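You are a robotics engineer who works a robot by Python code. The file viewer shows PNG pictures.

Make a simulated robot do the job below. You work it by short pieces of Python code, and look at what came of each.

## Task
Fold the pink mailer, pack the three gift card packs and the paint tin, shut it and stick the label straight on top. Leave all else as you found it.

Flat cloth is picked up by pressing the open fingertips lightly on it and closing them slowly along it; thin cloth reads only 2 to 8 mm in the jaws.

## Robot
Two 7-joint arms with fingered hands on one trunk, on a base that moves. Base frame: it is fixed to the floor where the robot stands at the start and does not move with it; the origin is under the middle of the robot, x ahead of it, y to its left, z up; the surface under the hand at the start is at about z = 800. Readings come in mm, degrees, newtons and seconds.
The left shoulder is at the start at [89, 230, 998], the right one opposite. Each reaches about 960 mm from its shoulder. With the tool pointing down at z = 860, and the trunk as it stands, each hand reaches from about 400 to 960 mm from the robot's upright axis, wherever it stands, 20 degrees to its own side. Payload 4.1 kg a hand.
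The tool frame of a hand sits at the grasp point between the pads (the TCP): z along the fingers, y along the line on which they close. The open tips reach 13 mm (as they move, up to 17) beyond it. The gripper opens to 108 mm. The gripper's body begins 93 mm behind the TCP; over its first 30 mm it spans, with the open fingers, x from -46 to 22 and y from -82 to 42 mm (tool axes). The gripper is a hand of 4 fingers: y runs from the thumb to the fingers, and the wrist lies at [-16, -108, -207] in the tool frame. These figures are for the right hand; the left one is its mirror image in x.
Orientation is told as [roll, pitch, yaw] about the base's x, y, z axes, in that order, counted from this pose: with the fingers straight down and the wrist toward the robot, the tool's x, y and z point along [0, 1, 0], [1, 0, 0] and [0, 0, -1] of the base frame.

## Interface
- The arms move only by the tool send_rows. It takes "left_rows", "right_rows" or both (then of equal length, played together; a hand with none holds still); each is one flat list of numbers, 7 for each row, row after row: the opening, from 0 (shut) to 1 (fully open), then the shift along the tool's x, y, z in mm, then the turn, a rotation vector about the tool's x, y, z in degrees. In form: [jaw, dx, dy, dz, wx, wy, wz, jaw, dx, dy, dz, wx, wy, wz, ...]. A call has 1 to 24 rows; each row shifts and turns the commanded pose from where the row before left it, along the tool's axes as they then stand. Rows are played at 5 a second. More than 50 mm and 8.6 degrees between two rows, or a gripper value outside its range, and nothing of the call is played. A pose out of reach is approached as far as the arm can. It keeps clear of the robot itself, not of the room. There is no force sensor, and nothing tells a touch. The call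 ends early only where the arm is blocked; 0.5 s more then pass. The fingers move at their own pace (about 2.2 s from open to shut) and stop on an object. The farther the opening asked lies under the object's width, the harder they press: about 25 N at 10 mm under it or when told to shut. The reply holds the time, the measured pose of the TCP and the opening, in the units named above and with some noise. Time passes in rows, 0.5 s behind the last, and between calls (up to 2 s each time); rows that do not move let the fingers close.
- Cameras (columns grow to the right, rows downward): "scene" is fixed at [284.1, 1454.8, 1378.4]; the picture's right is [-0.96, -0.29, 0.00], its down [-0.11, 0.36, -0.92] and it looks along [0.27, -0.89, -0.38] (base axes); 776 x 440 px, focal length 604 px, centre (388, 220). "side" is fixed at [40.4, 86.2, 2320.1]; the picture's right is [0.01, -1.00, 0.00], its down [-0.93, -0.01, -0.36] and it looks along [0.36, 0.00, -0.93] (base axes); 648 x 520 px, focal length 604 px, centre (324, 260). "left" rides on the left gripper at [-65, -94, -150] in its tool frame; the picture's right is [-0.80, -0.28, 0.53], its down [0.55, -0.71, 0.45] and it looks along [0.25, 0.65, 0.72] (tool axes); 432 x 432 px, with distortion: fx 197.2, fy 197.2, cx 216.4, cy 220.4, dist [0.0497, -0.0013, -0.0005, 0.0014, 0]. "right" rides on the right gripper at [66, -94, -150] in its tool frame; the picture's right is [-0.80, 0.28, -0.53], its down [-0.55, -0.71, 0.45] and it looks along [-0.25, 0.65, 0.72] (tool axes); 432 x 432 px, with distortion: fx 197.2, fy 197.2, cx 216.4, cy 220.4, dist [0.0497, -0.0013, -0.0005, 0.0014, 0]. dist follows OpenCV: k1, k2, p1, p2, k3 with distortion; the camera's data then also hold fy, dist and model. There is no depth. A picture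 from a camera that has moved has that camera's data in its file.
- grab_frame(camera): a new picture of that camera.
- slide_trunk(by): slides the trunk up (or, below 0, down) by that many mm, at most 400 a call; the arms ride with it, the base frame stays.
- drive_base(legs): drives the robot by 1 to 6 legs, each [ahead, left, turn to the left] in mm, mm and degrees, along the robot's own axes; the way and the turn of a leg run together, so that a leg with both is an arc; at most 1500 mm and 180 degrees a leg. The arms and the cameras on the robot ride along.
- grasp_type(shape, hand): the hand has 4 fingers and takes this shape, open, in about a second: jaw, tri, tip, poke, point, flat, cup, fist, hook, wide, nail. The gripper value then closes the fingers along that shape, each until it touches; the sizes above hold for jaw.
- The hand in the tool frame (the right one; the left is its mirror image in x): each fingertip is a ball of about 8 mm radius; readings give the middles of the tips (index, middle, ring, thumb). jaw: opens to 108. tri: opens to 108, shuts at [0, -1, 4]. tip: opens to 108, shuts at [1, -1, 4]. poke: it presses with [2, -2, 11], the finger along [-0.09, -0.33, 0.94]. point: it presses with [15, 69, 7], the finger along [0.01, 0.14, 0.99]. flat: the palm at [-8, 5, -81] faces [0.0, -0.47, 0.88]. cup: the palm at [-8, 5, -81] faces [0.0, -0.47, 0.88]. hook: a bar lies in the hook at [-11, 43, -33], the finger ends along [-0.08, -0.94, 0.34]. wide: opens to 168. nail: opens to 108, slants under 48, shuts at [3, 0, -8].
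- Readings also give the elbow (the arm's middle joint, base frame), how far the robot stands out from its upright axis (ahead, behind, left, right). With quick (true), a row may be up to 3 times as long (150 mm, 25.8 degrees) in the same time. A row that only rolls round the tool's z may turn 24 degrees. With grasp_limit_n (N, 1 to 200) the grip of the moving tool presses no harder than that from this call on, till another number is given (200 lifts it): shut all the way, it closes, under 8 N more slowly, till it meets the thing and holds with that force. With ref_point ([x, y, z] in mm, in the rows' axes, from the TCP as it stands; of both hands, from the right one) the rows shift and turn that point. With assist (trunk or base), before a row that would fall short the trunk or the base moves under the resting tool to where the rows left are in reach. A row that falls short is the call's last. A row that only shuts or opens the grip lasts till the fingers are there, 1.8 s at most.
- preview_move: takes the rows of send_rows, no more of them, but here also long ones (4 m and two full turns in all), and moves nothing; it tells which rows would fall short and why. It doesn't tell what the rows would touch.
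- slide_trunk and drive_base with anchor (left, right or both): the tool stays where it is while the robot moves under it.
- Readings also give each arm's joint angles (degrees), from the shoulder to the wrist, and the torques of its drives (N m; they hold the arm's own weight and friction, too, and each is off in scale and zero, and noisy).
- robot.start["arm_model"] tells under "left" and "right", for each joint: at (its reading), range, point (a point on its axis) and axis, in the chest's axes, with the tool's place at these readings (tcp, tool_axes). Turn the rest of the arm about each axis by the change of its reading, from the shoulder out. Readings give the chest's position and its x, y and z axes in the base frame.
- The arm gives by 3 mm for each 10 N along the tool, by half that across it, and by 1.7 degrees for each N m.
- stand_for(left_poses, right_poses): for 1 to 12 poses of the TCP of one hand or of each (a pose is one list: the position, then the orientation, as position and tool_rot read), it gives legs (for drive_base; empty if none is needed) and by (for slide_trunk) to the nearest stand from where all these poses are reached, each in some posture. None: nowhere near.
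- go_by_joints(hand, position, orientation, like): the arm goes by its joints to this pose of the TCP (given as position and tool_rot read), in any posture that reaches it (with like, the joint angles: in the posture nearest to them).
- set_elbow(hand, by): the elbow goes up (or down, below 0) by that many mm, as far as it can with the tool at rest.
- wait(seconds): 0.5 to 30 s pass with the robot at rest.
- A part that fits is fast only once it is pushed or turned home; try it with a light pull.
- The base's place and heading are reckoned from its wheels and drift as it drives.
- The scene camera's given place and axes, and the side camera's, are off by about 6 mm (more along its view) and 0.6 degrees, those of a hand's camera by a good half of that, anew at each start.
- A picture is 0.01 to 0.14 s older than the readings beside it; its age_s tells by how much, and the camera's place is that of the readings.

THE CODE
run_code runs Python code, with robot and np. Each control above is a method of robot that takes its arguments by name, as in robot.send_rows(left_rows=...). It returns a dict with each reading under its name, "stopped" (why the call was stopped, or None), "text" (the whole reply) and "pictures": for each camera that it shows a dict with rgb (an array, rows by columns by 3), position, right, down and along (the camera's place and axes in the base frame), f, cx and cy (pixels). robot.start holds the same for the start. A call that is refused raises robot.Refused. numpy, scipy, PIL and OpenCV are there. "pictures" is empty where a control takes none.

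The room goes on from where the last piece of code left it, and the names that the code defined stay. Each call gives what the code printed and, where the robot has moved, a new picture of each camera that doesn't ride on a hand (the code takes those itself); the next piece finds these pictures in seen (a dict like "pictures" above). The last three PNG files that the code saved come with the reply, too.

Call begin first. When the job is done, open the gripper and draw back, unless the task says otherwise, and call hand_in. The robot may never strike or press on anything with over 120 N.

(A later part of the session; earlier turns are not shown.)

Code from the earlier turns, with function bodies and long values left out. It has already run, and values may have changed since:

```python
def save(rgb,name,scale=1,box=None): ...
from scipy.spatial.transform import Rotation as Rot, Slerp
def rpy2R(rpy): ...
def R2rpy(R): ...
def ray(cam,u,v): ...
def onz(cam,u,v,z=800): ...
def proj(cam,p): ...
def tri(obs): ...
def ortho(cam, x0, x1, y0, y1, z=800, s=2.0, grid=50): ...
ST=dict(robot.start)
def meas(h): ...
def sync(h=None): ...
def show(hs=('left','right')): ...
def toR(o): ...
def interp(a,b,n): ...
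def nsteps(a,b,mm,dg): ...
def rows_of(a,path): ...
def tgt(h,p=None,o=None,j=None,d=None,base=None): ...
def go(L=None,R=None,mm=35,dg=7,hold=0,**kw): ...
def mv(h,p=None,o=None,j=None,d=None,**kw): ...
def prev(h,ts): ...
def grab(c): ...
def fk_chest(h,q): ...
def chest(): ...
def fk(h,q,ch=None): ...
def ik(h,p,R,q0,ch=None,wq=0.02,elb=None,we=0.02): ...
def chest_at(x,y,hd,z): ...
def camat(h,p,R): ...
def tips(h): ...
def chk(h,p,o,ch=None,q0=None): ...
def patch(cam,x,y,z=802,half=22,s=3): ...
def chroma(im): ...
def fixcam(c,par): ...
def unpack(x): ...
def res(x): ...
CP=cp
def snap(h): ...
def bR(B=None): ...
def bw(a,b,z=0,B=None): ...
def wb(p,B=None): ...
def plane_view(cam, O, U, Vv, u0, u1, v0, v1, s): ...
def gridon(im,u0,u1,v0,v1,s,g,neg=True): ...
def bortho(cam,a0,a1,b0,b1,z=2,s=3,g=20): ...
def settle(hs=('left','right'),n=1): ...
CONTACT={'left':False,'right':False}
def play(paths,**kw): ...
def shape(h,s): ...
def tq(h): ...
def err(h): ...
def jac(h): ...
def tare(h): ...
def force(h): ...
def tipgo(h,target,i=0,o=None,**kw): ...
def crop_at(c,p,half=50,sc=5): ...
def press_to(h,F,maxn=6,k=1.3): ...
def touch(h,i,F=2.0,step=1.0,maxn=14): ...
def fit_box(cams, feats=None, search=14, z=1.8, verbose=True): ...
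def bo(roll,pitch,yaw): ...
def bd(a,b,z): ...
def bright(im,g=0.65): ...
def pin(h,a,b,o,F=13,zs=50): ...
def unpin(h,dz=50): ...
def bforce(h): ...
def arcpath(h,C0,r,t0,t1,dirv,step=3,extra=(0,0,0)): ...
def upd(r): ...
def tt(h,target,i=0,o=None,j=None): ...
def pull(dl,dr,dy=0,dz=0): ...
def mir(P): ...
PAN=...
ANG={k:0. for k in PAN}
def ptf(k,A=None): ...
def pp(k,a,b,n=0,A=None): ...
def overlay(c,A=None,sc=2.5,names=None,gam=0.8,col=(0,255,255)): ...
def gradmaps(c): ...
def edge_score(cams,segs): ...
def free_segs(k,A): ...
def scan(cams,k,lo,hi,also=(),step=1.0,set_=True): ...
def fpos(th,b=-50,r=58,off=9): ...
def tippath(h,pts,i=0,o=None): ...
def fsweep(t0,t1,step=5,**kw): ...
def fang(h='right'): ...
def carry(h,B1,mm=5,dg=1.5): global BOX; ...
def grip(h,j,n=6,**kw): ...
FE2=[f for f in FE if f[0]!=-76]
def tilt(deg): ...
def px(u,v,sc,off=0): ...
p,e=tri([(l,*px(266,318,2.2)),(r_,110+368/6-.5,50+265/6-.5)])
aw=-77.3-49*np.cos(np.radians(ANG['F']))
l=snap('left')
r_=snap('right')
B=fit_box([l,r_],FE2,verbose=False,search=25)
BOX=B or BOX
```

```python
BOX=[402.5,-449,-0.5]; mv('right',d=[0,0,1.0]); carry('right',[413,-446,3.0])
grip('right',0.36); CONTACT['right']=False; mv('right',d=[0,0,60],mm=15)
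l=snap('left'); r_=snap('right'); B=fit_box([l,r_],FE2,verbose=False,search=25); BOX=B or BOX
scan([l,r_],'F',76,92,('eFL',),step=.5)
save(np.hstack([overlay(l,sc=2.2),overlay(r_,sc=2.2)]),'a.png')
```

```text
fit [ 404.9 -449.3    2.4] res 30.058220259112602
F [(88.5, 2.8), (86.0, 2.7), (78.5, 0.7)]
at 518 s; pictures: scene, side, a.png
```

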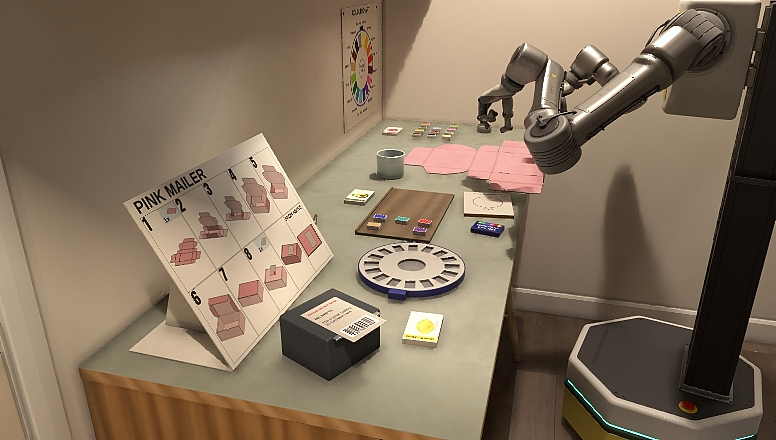

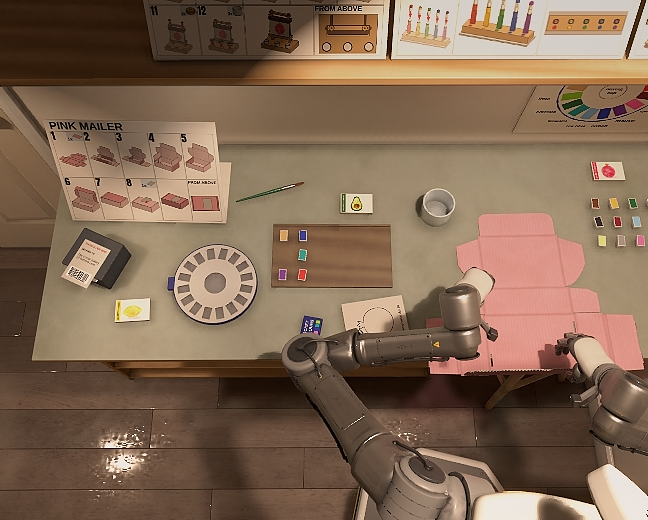

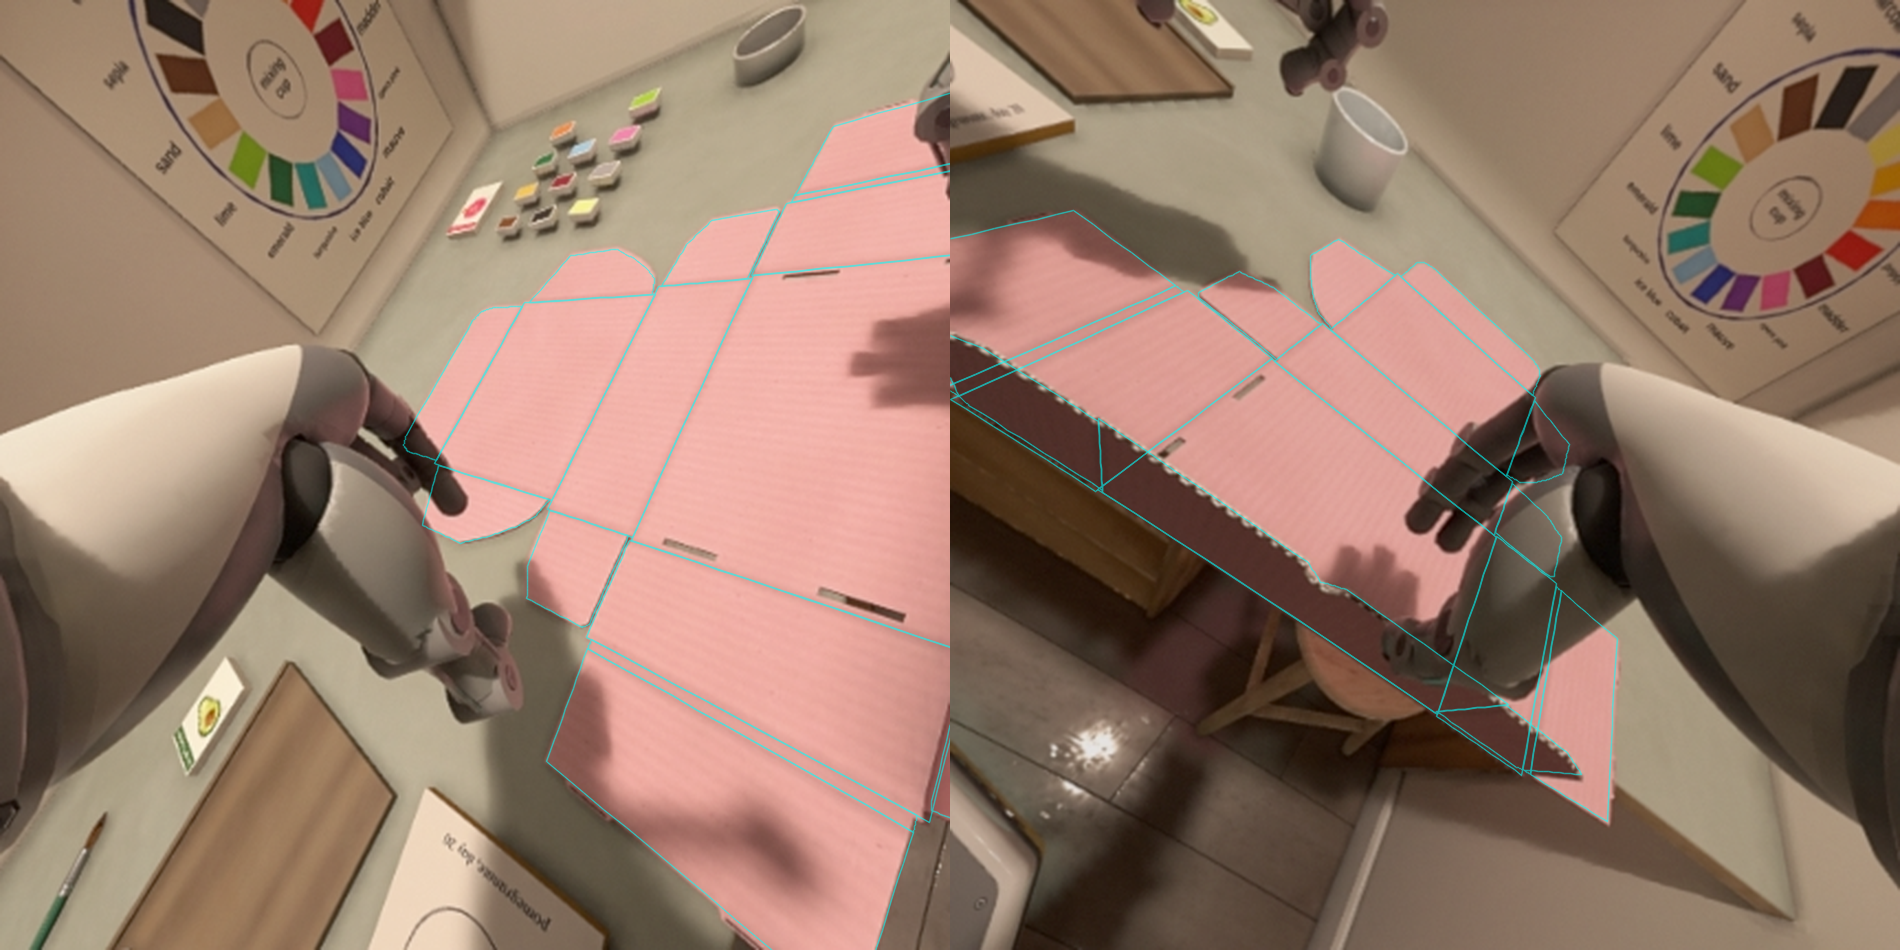

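```python
ANG['F']=87
Rl=rpy2R(bo(0,-42,-90)); ft=np.array(ST['left_fingertips'][3]); print(ft,chk('left',bw(245,245,26)-Rl@ft,Rl),chk('left',bw(245,140,26)-Rl@ft,Rl))
for th in (40,70,100):
    Rr=Rot.from_rotvec(-bR()[:,1]*np.radians(th-20)).as_matrix()@Rl
    p=bw(77+165*np.cos(np.radians(th)),145,165*np.sin(np.radians(th))); print(th,chk('left',p-Rr@ft,Rr,q0=[40,40,-30,70,90,-60,-60]))
```

```text
[  2.  -30.6  -9.7] (array([ 52.,  46., -89.,  48.,  13.,  63.,  51.]), np.float64(0.1), array([ 356.,   78., 1078.])) (array([ 56.,  37., -91.,  48.,  16.,  55.,  51.]), np.float64(0.1), array([ 375.,   20., 1073.]))
40 (array([ 30.,  33., -18.,  93., 102., -53., -77.]), np.float64(0.0), array([278.,  63., 966.]))
70 (array([ 18.,  37., -21., 119.,  85., -40., -86.]), np.float64(0.0), array([212., 110., 942.]))
100 (array([   6.,   41.,  -31.,  133.,   69.,  -25., -107.]), np.float64(0.0), array([140., 150., 932.]))
at 518 s; pictures: none, as the robot has not moved
```

```python
tipgo('left',bw(225,255,120),i=3,o=bo(0,-8,-90)); tipgo('left',bw(240,250,70),i=3,o=Rl); tipgo('left',bw(245,245,30),i=3,mm=12); print(wb(tips('left'))); show()
mv('right',bw(-77.3-2.5+3.5,-20,53),bo(0,0,0),mm=15); mv('right'); print(grip('right',0.0,grasp_limit_n=22),ST['right_fingertips']); CONTACT['right']=True
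carry('right',[411,-448,2.6])
PINCH=tgt('right'); go(R=tilt(17),dg=1.5)
l=snap('left'); r_=snap('right'); s_=grab('side')
save(np.hstack([overlay(l,sc=2.2,names=['base','B','lid','dL']),overlay(r_,sc=2.2,names=['base','B','lid','dL'])]),'a.png'); save(s_['rgb'],'c.png',4,(380,190,648,400))
```

```text
[[244.3 199.7  72.4]
 [253.7 253.4  81.1]
 [271.  260.9  86.2]
 [246.3 246.   33.2]]
left [639.7, -222.3, 846.5] [0.2, -42.0, -87.7] w 46.2 err [1.2 1.  3.2] elb [317.1, 63.3, 1010.9] q [37.7, 36.0, -17.6, 59.3, 120.3, -70.9, -84.8]
right [331.3, -479.8, 915.0] [-0.1, 0.0, 7.9] w 39.5 err [-2.  -0.5  1. ] elb [82.4, -782.9, 979.6] q [30.2, 40.1, -55.5, 144.1, 18.0, -97.1, 60.2]
t 522.3 stopped None base [-95.6, -284.6, -12.1] chest [-93.0, -286.1, 1228.1] out [750.0, 289.0, 508.0, 525.0]
0.2 [[12.2, 1.7, 4.1], [-10.7, 2.6, 2.9], [-27.9, 2.2, 0.0], [0.5, -11.2, 2.7]]
at 531 s; pictures: scene, side, a.png, c.png
```

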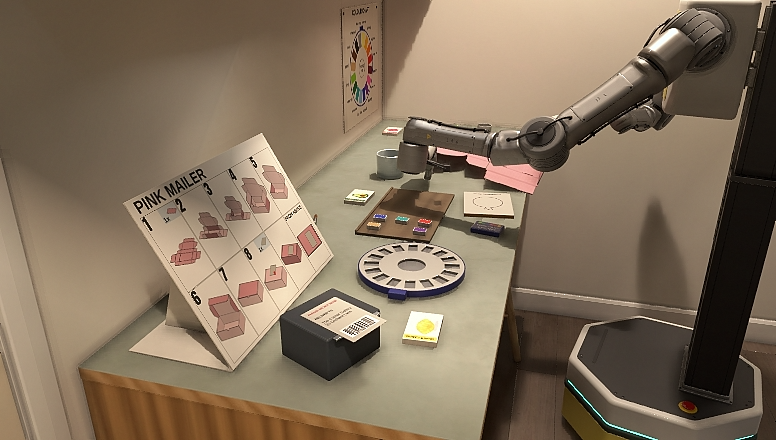

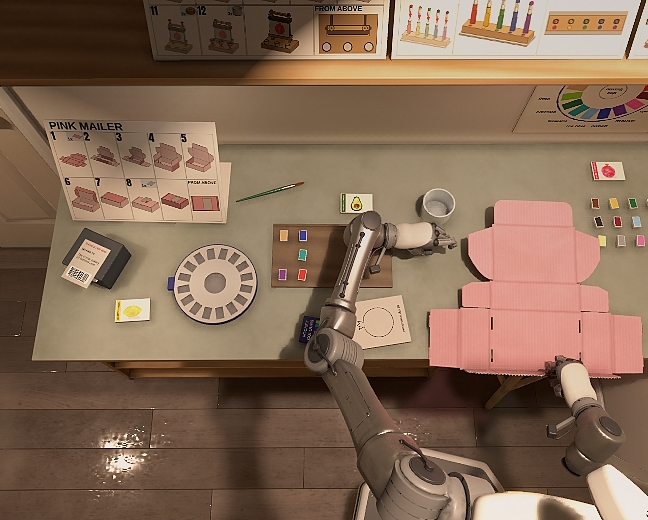

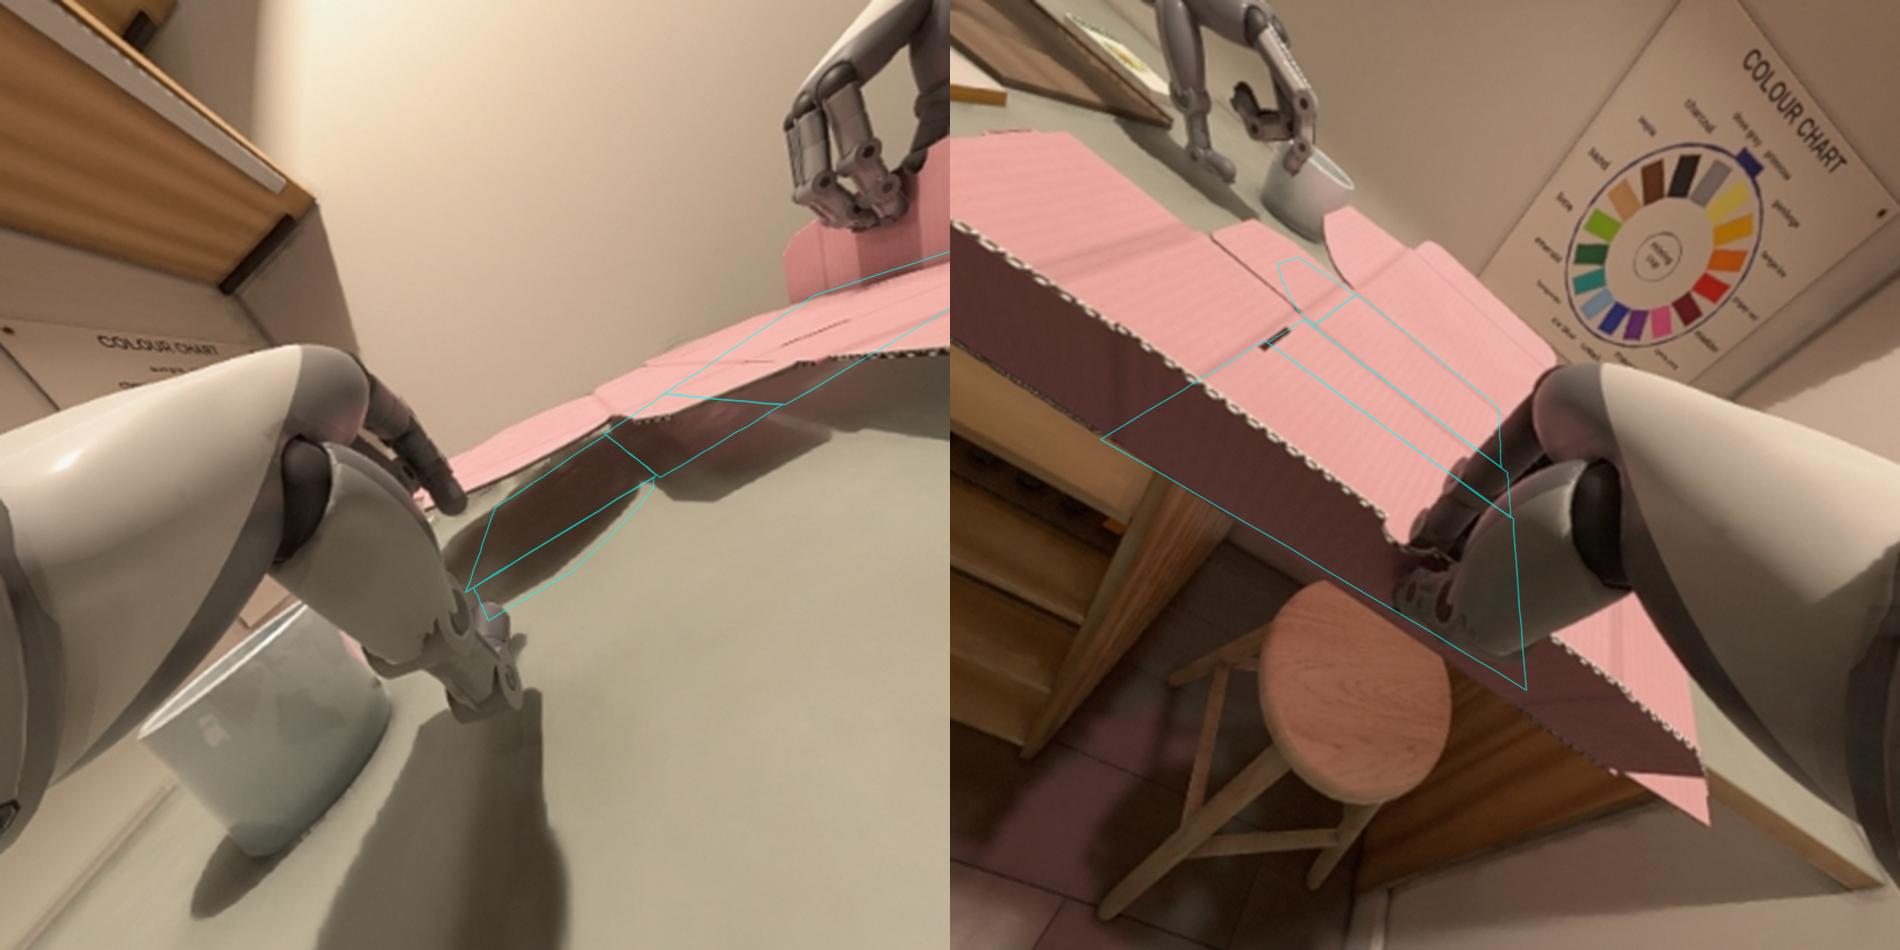

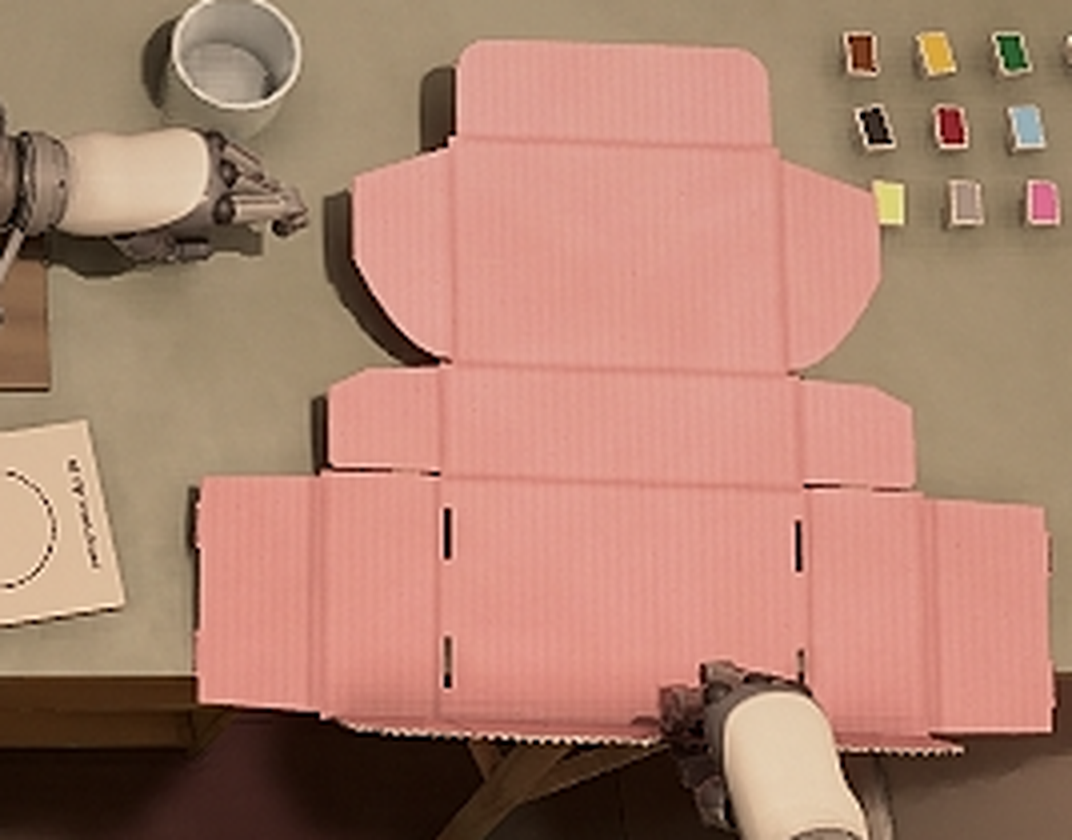

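```python
PINCH=[PINCH[0],Rot.from_euler('z',3.5,degrees=True).as_matrix()@PINCH[1],PINCH[2]]
go(R=tilt(15.5),dg=1.0)
l=snap('left'); r_=snap('right'); s_=grab('side')
save(bright(r_['rgb']),'a.png',6,(100,40,230,170)); save(bright(l['rgb']),'b.png',6,(170,150,320,300)); save(s_['rgb'],'c.png',4,(380,190,648,400))
```

```text
at 532 s; pictures: scene, side, a.png, b.png, c.png
```

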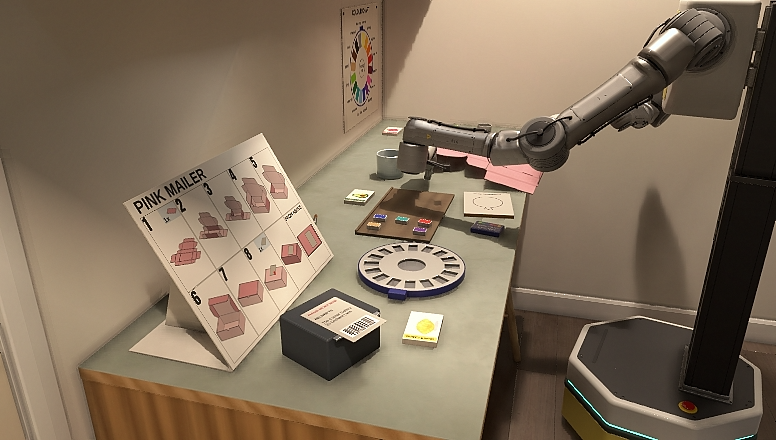

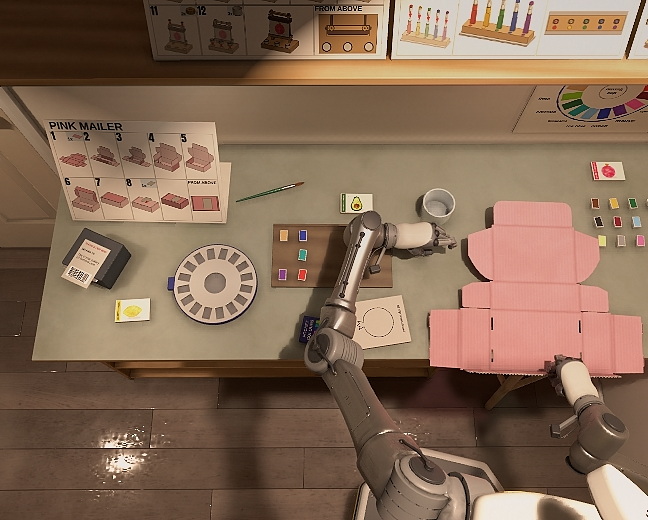

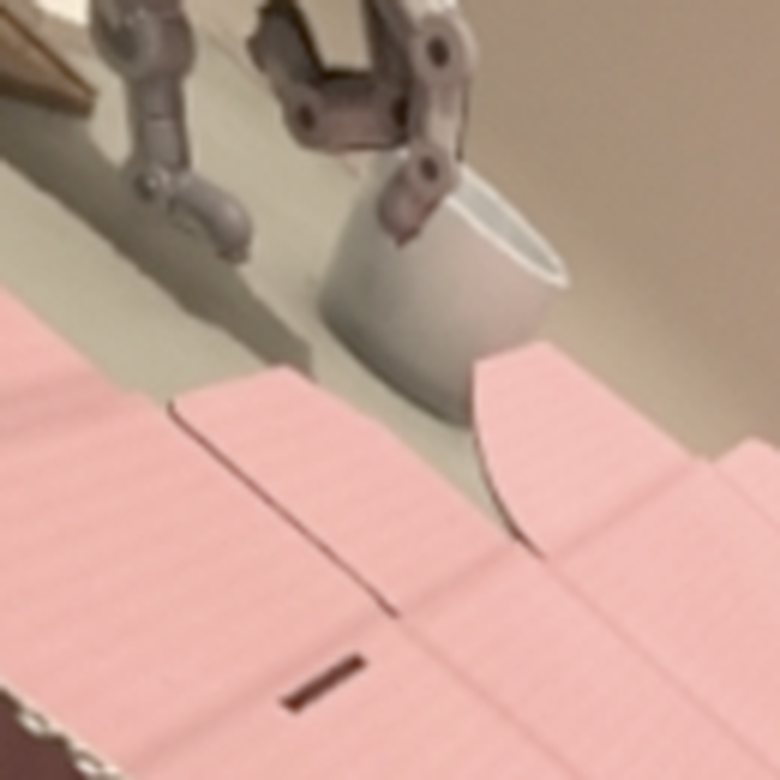

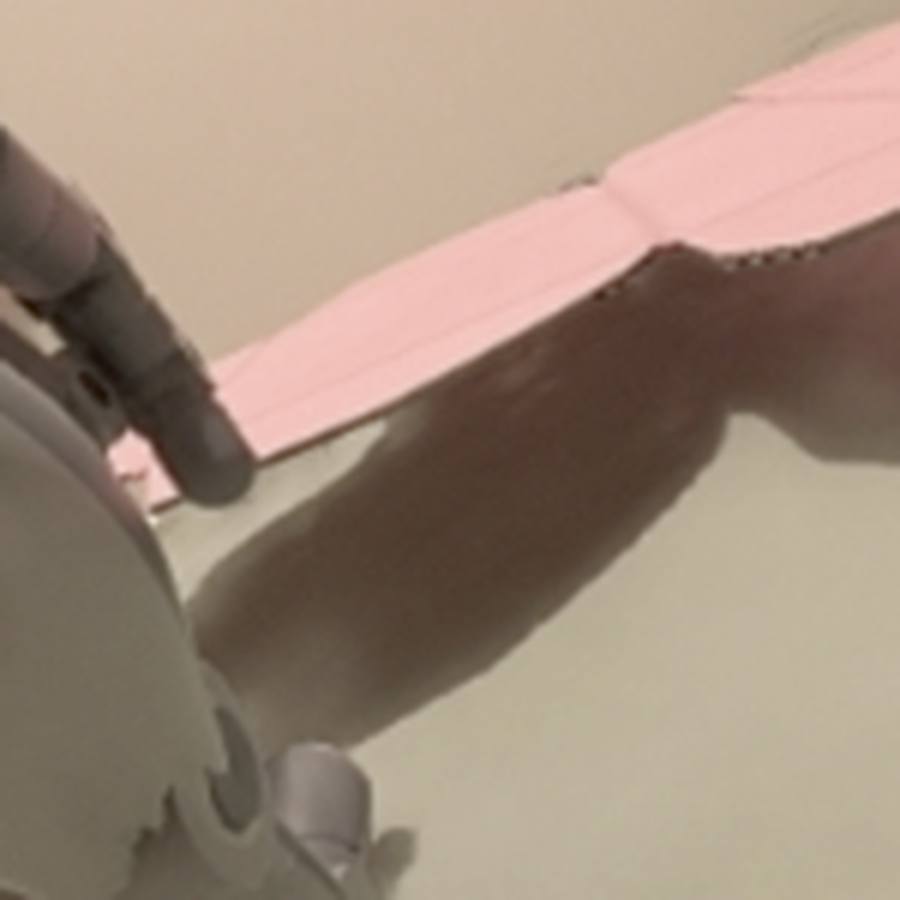

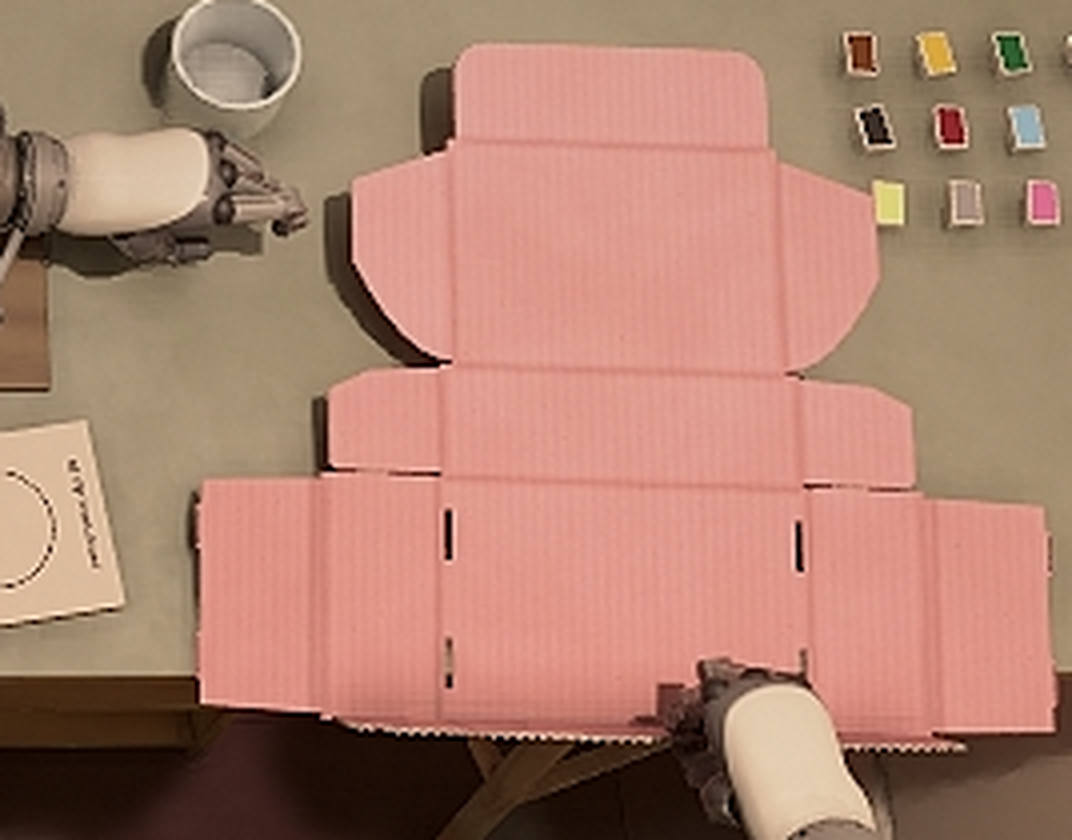

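```python
from scipy.optimize import minimize
Bsave=list(BOX); Asave=dict(ANG)
BOX=[563.0,-484.0,3.55]; A0={k:0. for k in PAN}
segs=sum([free_segs(k,A0) for k in ('tuck','dL','dR','eBL','eFL','iL','F','iR')],[])
def cal_fixed(c0):
    c0=dict(c0); gradmaps(c0); best=None
    def sc(x):
        c=fixcam(c0,np.array([0,0,x[3],x[0],x[1],x[2]])); return -edge_score([c],segs)+1e-5*(x[3]/10)**2
    for rx in np.arange(-.8,.81,.1):
        for ry in np.arange(-.8,.81,.1):
            s=sc([rx,ry,0,0]); 
            if best is None or s<best[0]: best=(s,[rx,ry,0,0])
    o=minimize(sc,best[1],method='Nelder-Mead',options=dict(initial_simplex=np.array(best[1])+np.vstack([np.zeros(4),np.diag([.05,.05,.3,4])])))
    print(best,o.fun,np.round(o.x,2).tolist()); return np.array([0,0,o.x[3],*o.x[:3]])
CP['side']=cal_fixed(robot.start['pictures']['side'])
chkim=overlay(fixcam(dict(robot.start['pictures']['side']),CP['side']),A=A0,sc=4)[600:1420,1680:2592]
BOX=Bsave
s_=snap('side')
for nm,a,b in [('c272',(100+546/6-.5,40+342/6-.5),(380+352/4-.5,190+181/4-.5)),('c217',(100+474/6-.5,40+360/6-.5),(380+352/4-.5,190+258/4-.5))]:
    p,e=tri([(r_,*a),(s_,*b)]); print(nm,wb(p),e)
print(wb(tips('left')))
save(chkim,'a.png')
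```

```text
(np.float64(-0.06660583910993856), [np.float64(0.09999999999999976), np.float64(-2.220446049250313e-16), 0, 0]) -0.08029443900416884 [-0.14, -0.1, -0.68, -8.29]
c272 [271.7 151.   66.6] [array([-1. , -0.3]), array([ 0.8, -0.4])]
c217 [220.7 155.4  57.4] [array([-0.7, -0.2]), array([ 0.5, -0.2])]
[[238.3 198.1  72.5]
 [247.9 251.8  81.4]
 [265.2 259.2  86.5]
 [240.4 244.6  33.5]]
at 532 s; pictures: a.png
```

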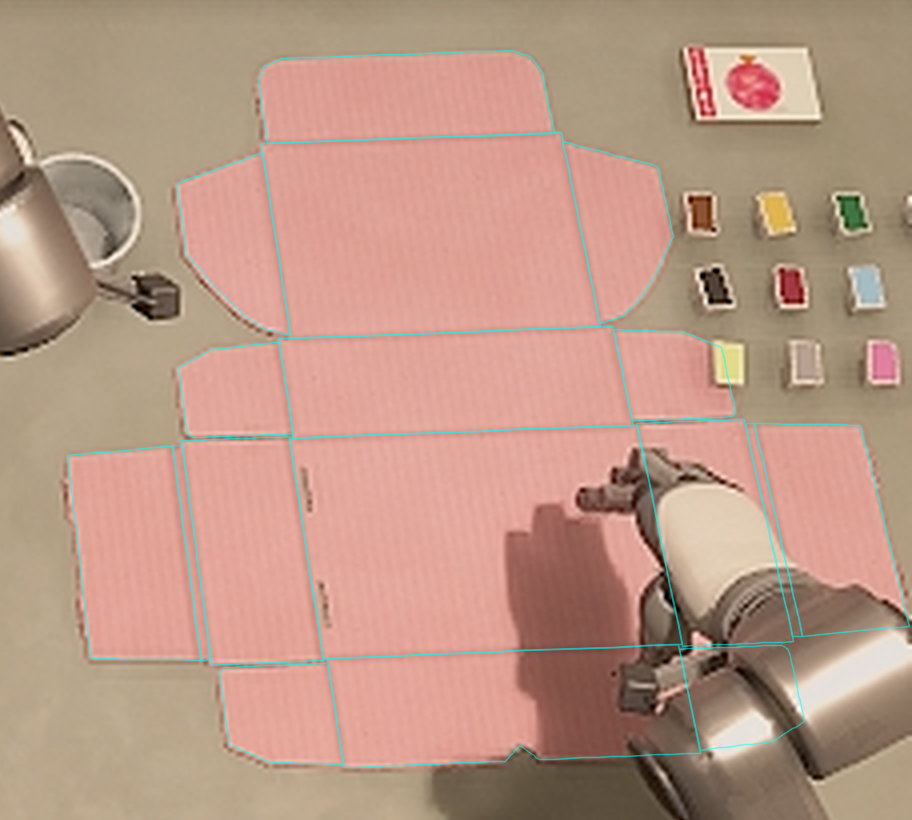

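```python
tipgo('left',bw(246,240,43),i=3); tipgo('left',bw(246,190,43),i=3,mm=12); print(wb(tips('left'))[[0,3]]); tipgo('left',bw(246,133,43),i=3,mm=8); print(wb(tips('left'))[[0,3]])
go(R=tilt(11),dg=1.0)
l0=snap('left')
grip('right',0.36); CONTACT['right']=False; mv('right',d=[0,0,70],mm=15)
l=snap('left'); r_=snap('right'); s_=snap('side'); show()
save(np.hstack([overlay(l,sc=2.2,names=['base','B','lid','dL']),overlay(r_,sc=2.2,names=['base','B','lid','dL'])]),'a.png'); save(overlay(s_,sc=4)[760:1600,1520:2592],'c.png')
```

```text
[[241.3 144.   82.1]
 [243.7 190.1  42.7]]
[[246.2  85.1  82.2]
 [248.1 131.5  43.2]]
left [652.1, -334.1, 855.5] [0.0, -41.8, -87.5] w 47.4 err [ 2.1 -0.8 -0.8] elb [337.8, 0.9, 1010.1] q [43.5, 28.0, -21.9, 58.2, 115.3, -62.8, -80.8]
right [326.1, -472.0, 916.2] [-0.6, -11.2, 6.3] w 38.5 err [-0.1 -0.1  0.1] elb [5.5, -700.5, 892.5] q [13.7, 26.7, -49.7, 144.2, -4.9, -94.3, 42.8]
t 543.5 stopped None base [-95.6, -284.6, -12.1] chest [-91.5, -286.4, 1229.4] out [786.0, 289.0, 449.0, 466.0]
at 544 s; pictures: scene, side, a.png, c.png
```

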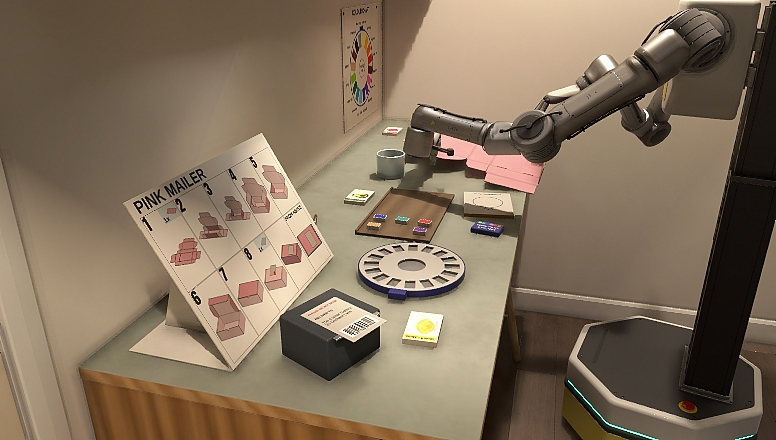

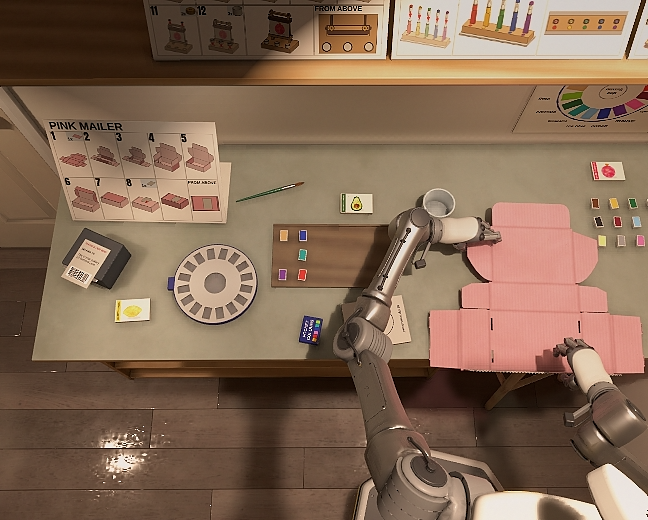

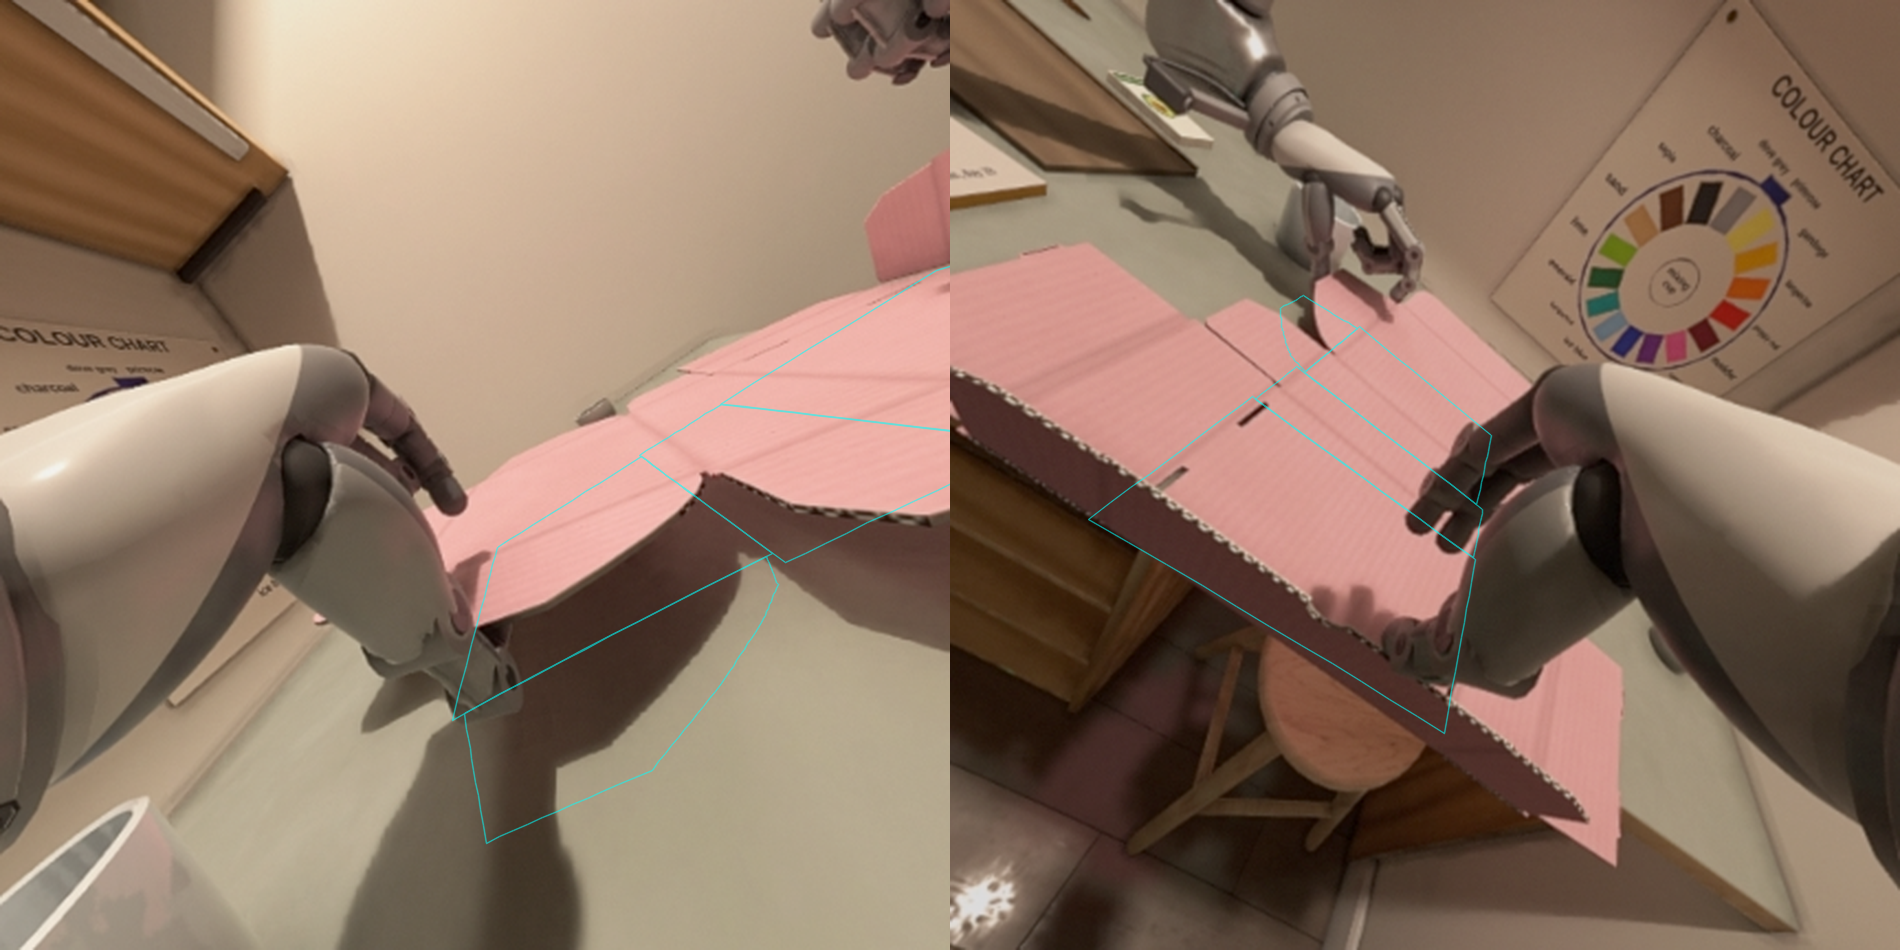

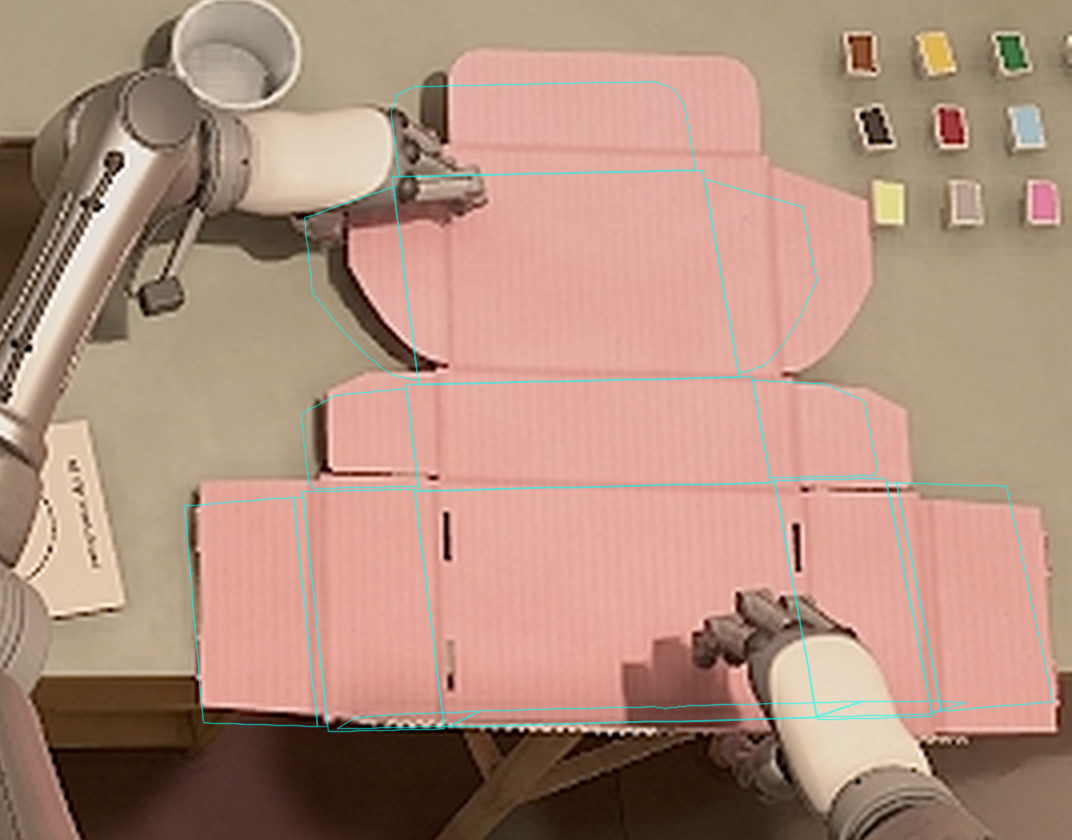

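```python
BOX=[409,-451,-0.8]
mv('right',d=[20,0,30]); shape('right','poke')
tipgo('right',bw(10,25,110),o=bo(0,-5,5)); tipgo('right',bw(10,25,30),mm=15); tipgo('right',bw(10,25,13),mm=3); touch('right',0,F=20,step=1.5)
l=snap('left'); r_=snap('right'); s_=snap('side'); show()
FE3=[(41,112,21),(-41,112,21),(41,-112,21),(-41,-112,21)]
def fit_edges(cams,names,keys=(),box=True,extra=None,sig=None):
    global BOX
    B0=list(BOX); A0=dict(ANG)
    def sc(x):
        global BOX
        A=dict(A0)
        for i,k in enumerate(keys): A[k]=A0[k]+x[3+i]
        BOX=[B0[0]+x[0]*box,B0[1]+x[1]*box,B0[2]+x[2]*0.3*box]
        sg=sum([free_segs(k,A) for k in names],[])
        if extra: sg+=slot_segs()
        return -edge_score(cams,sg)
    n=3+len(keys); best=None; rng=np.random.default_rng(0)
    cand=sorted([(sc(x),tuple(x)) for x in [np.zeros(n)]+list(rng.normal(0,sig or 2.5,(150,n)))])[:3]
    for s0,x0 in cand:
        o=minimize(sc,x0,method='Nelder-Mead',options=dict(initial_simplex=np.array(x0)+np.vstack([np.zeros(n),np.eye(n)*1.2]),xatol=.1,fatol=1e-5,maxfev=250))
        if best is None or o.fun<best.fun: best=o
    sc(best.x)
    for i,k in enumerate(keys): ANG[k]=float(A0[k]+best.x[3+i])
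    BOX=[float(v) for v in BOX]
    print('edgefit',np.round(BOX,1),{k:round(ANG[k],1) for k in keys},round(-best.fun*100,2))
def slot_segs():
    out=[]
    for sa in (1,-1):
        for sb in (1,-1):
            Pn=[(25*sa,109.7*sb),(57*sa,109.7*sb),(57*sa,114.6*sb),(25*sa,114.6*sb)]
            out+=[(bw(*Pn[i],1.2),bw(*Pn[(i+1)%4],1.2)) for i in range(4)]
    return out
fit_edges([l,r_,s_],['iL','iR'],extra=True)
save(np.hstack([overlay(l,sc=2.2),overlay(r_,sc=2.2)]),'a.png'); save(overlay(s_,sc=4)[760:1600,1520:2592],'c.png')
```

```text
touch right [ 416.2 -425.2  811.3] [-2.6 -2.6 21.2]
left [651.3, -335.1, 855.3] [0.1, -41.9, -87.7] w 45.7 err [ 1.3 -1.8 -1. ] elb [340.3, -4.1, 1012.0] q [43.7, 27.8, -21.8, 57.5, 115.4, -63.1, -81.2]
right [417.1, -427.4, 813.7] [0.4, -5.5, 4.0] w 0.0 err [-0.9  1.4 11.5] elb [49.3, -648.6, 882.5] q [18.2, 17.8, -49.8, 116.8, -3.1, -81.2, 44.2]
t 557.0 stopped None base [-95.6, -284.6, -12.1] chest [-96.7, -285.6, 1229.0] out [784.0, 289.0, 447.0, 399.0]
edgefit [ 407.4 -453.    -1.2] {} 4.81
at 557 s; pictures: scene, side, a.png, c.png
```

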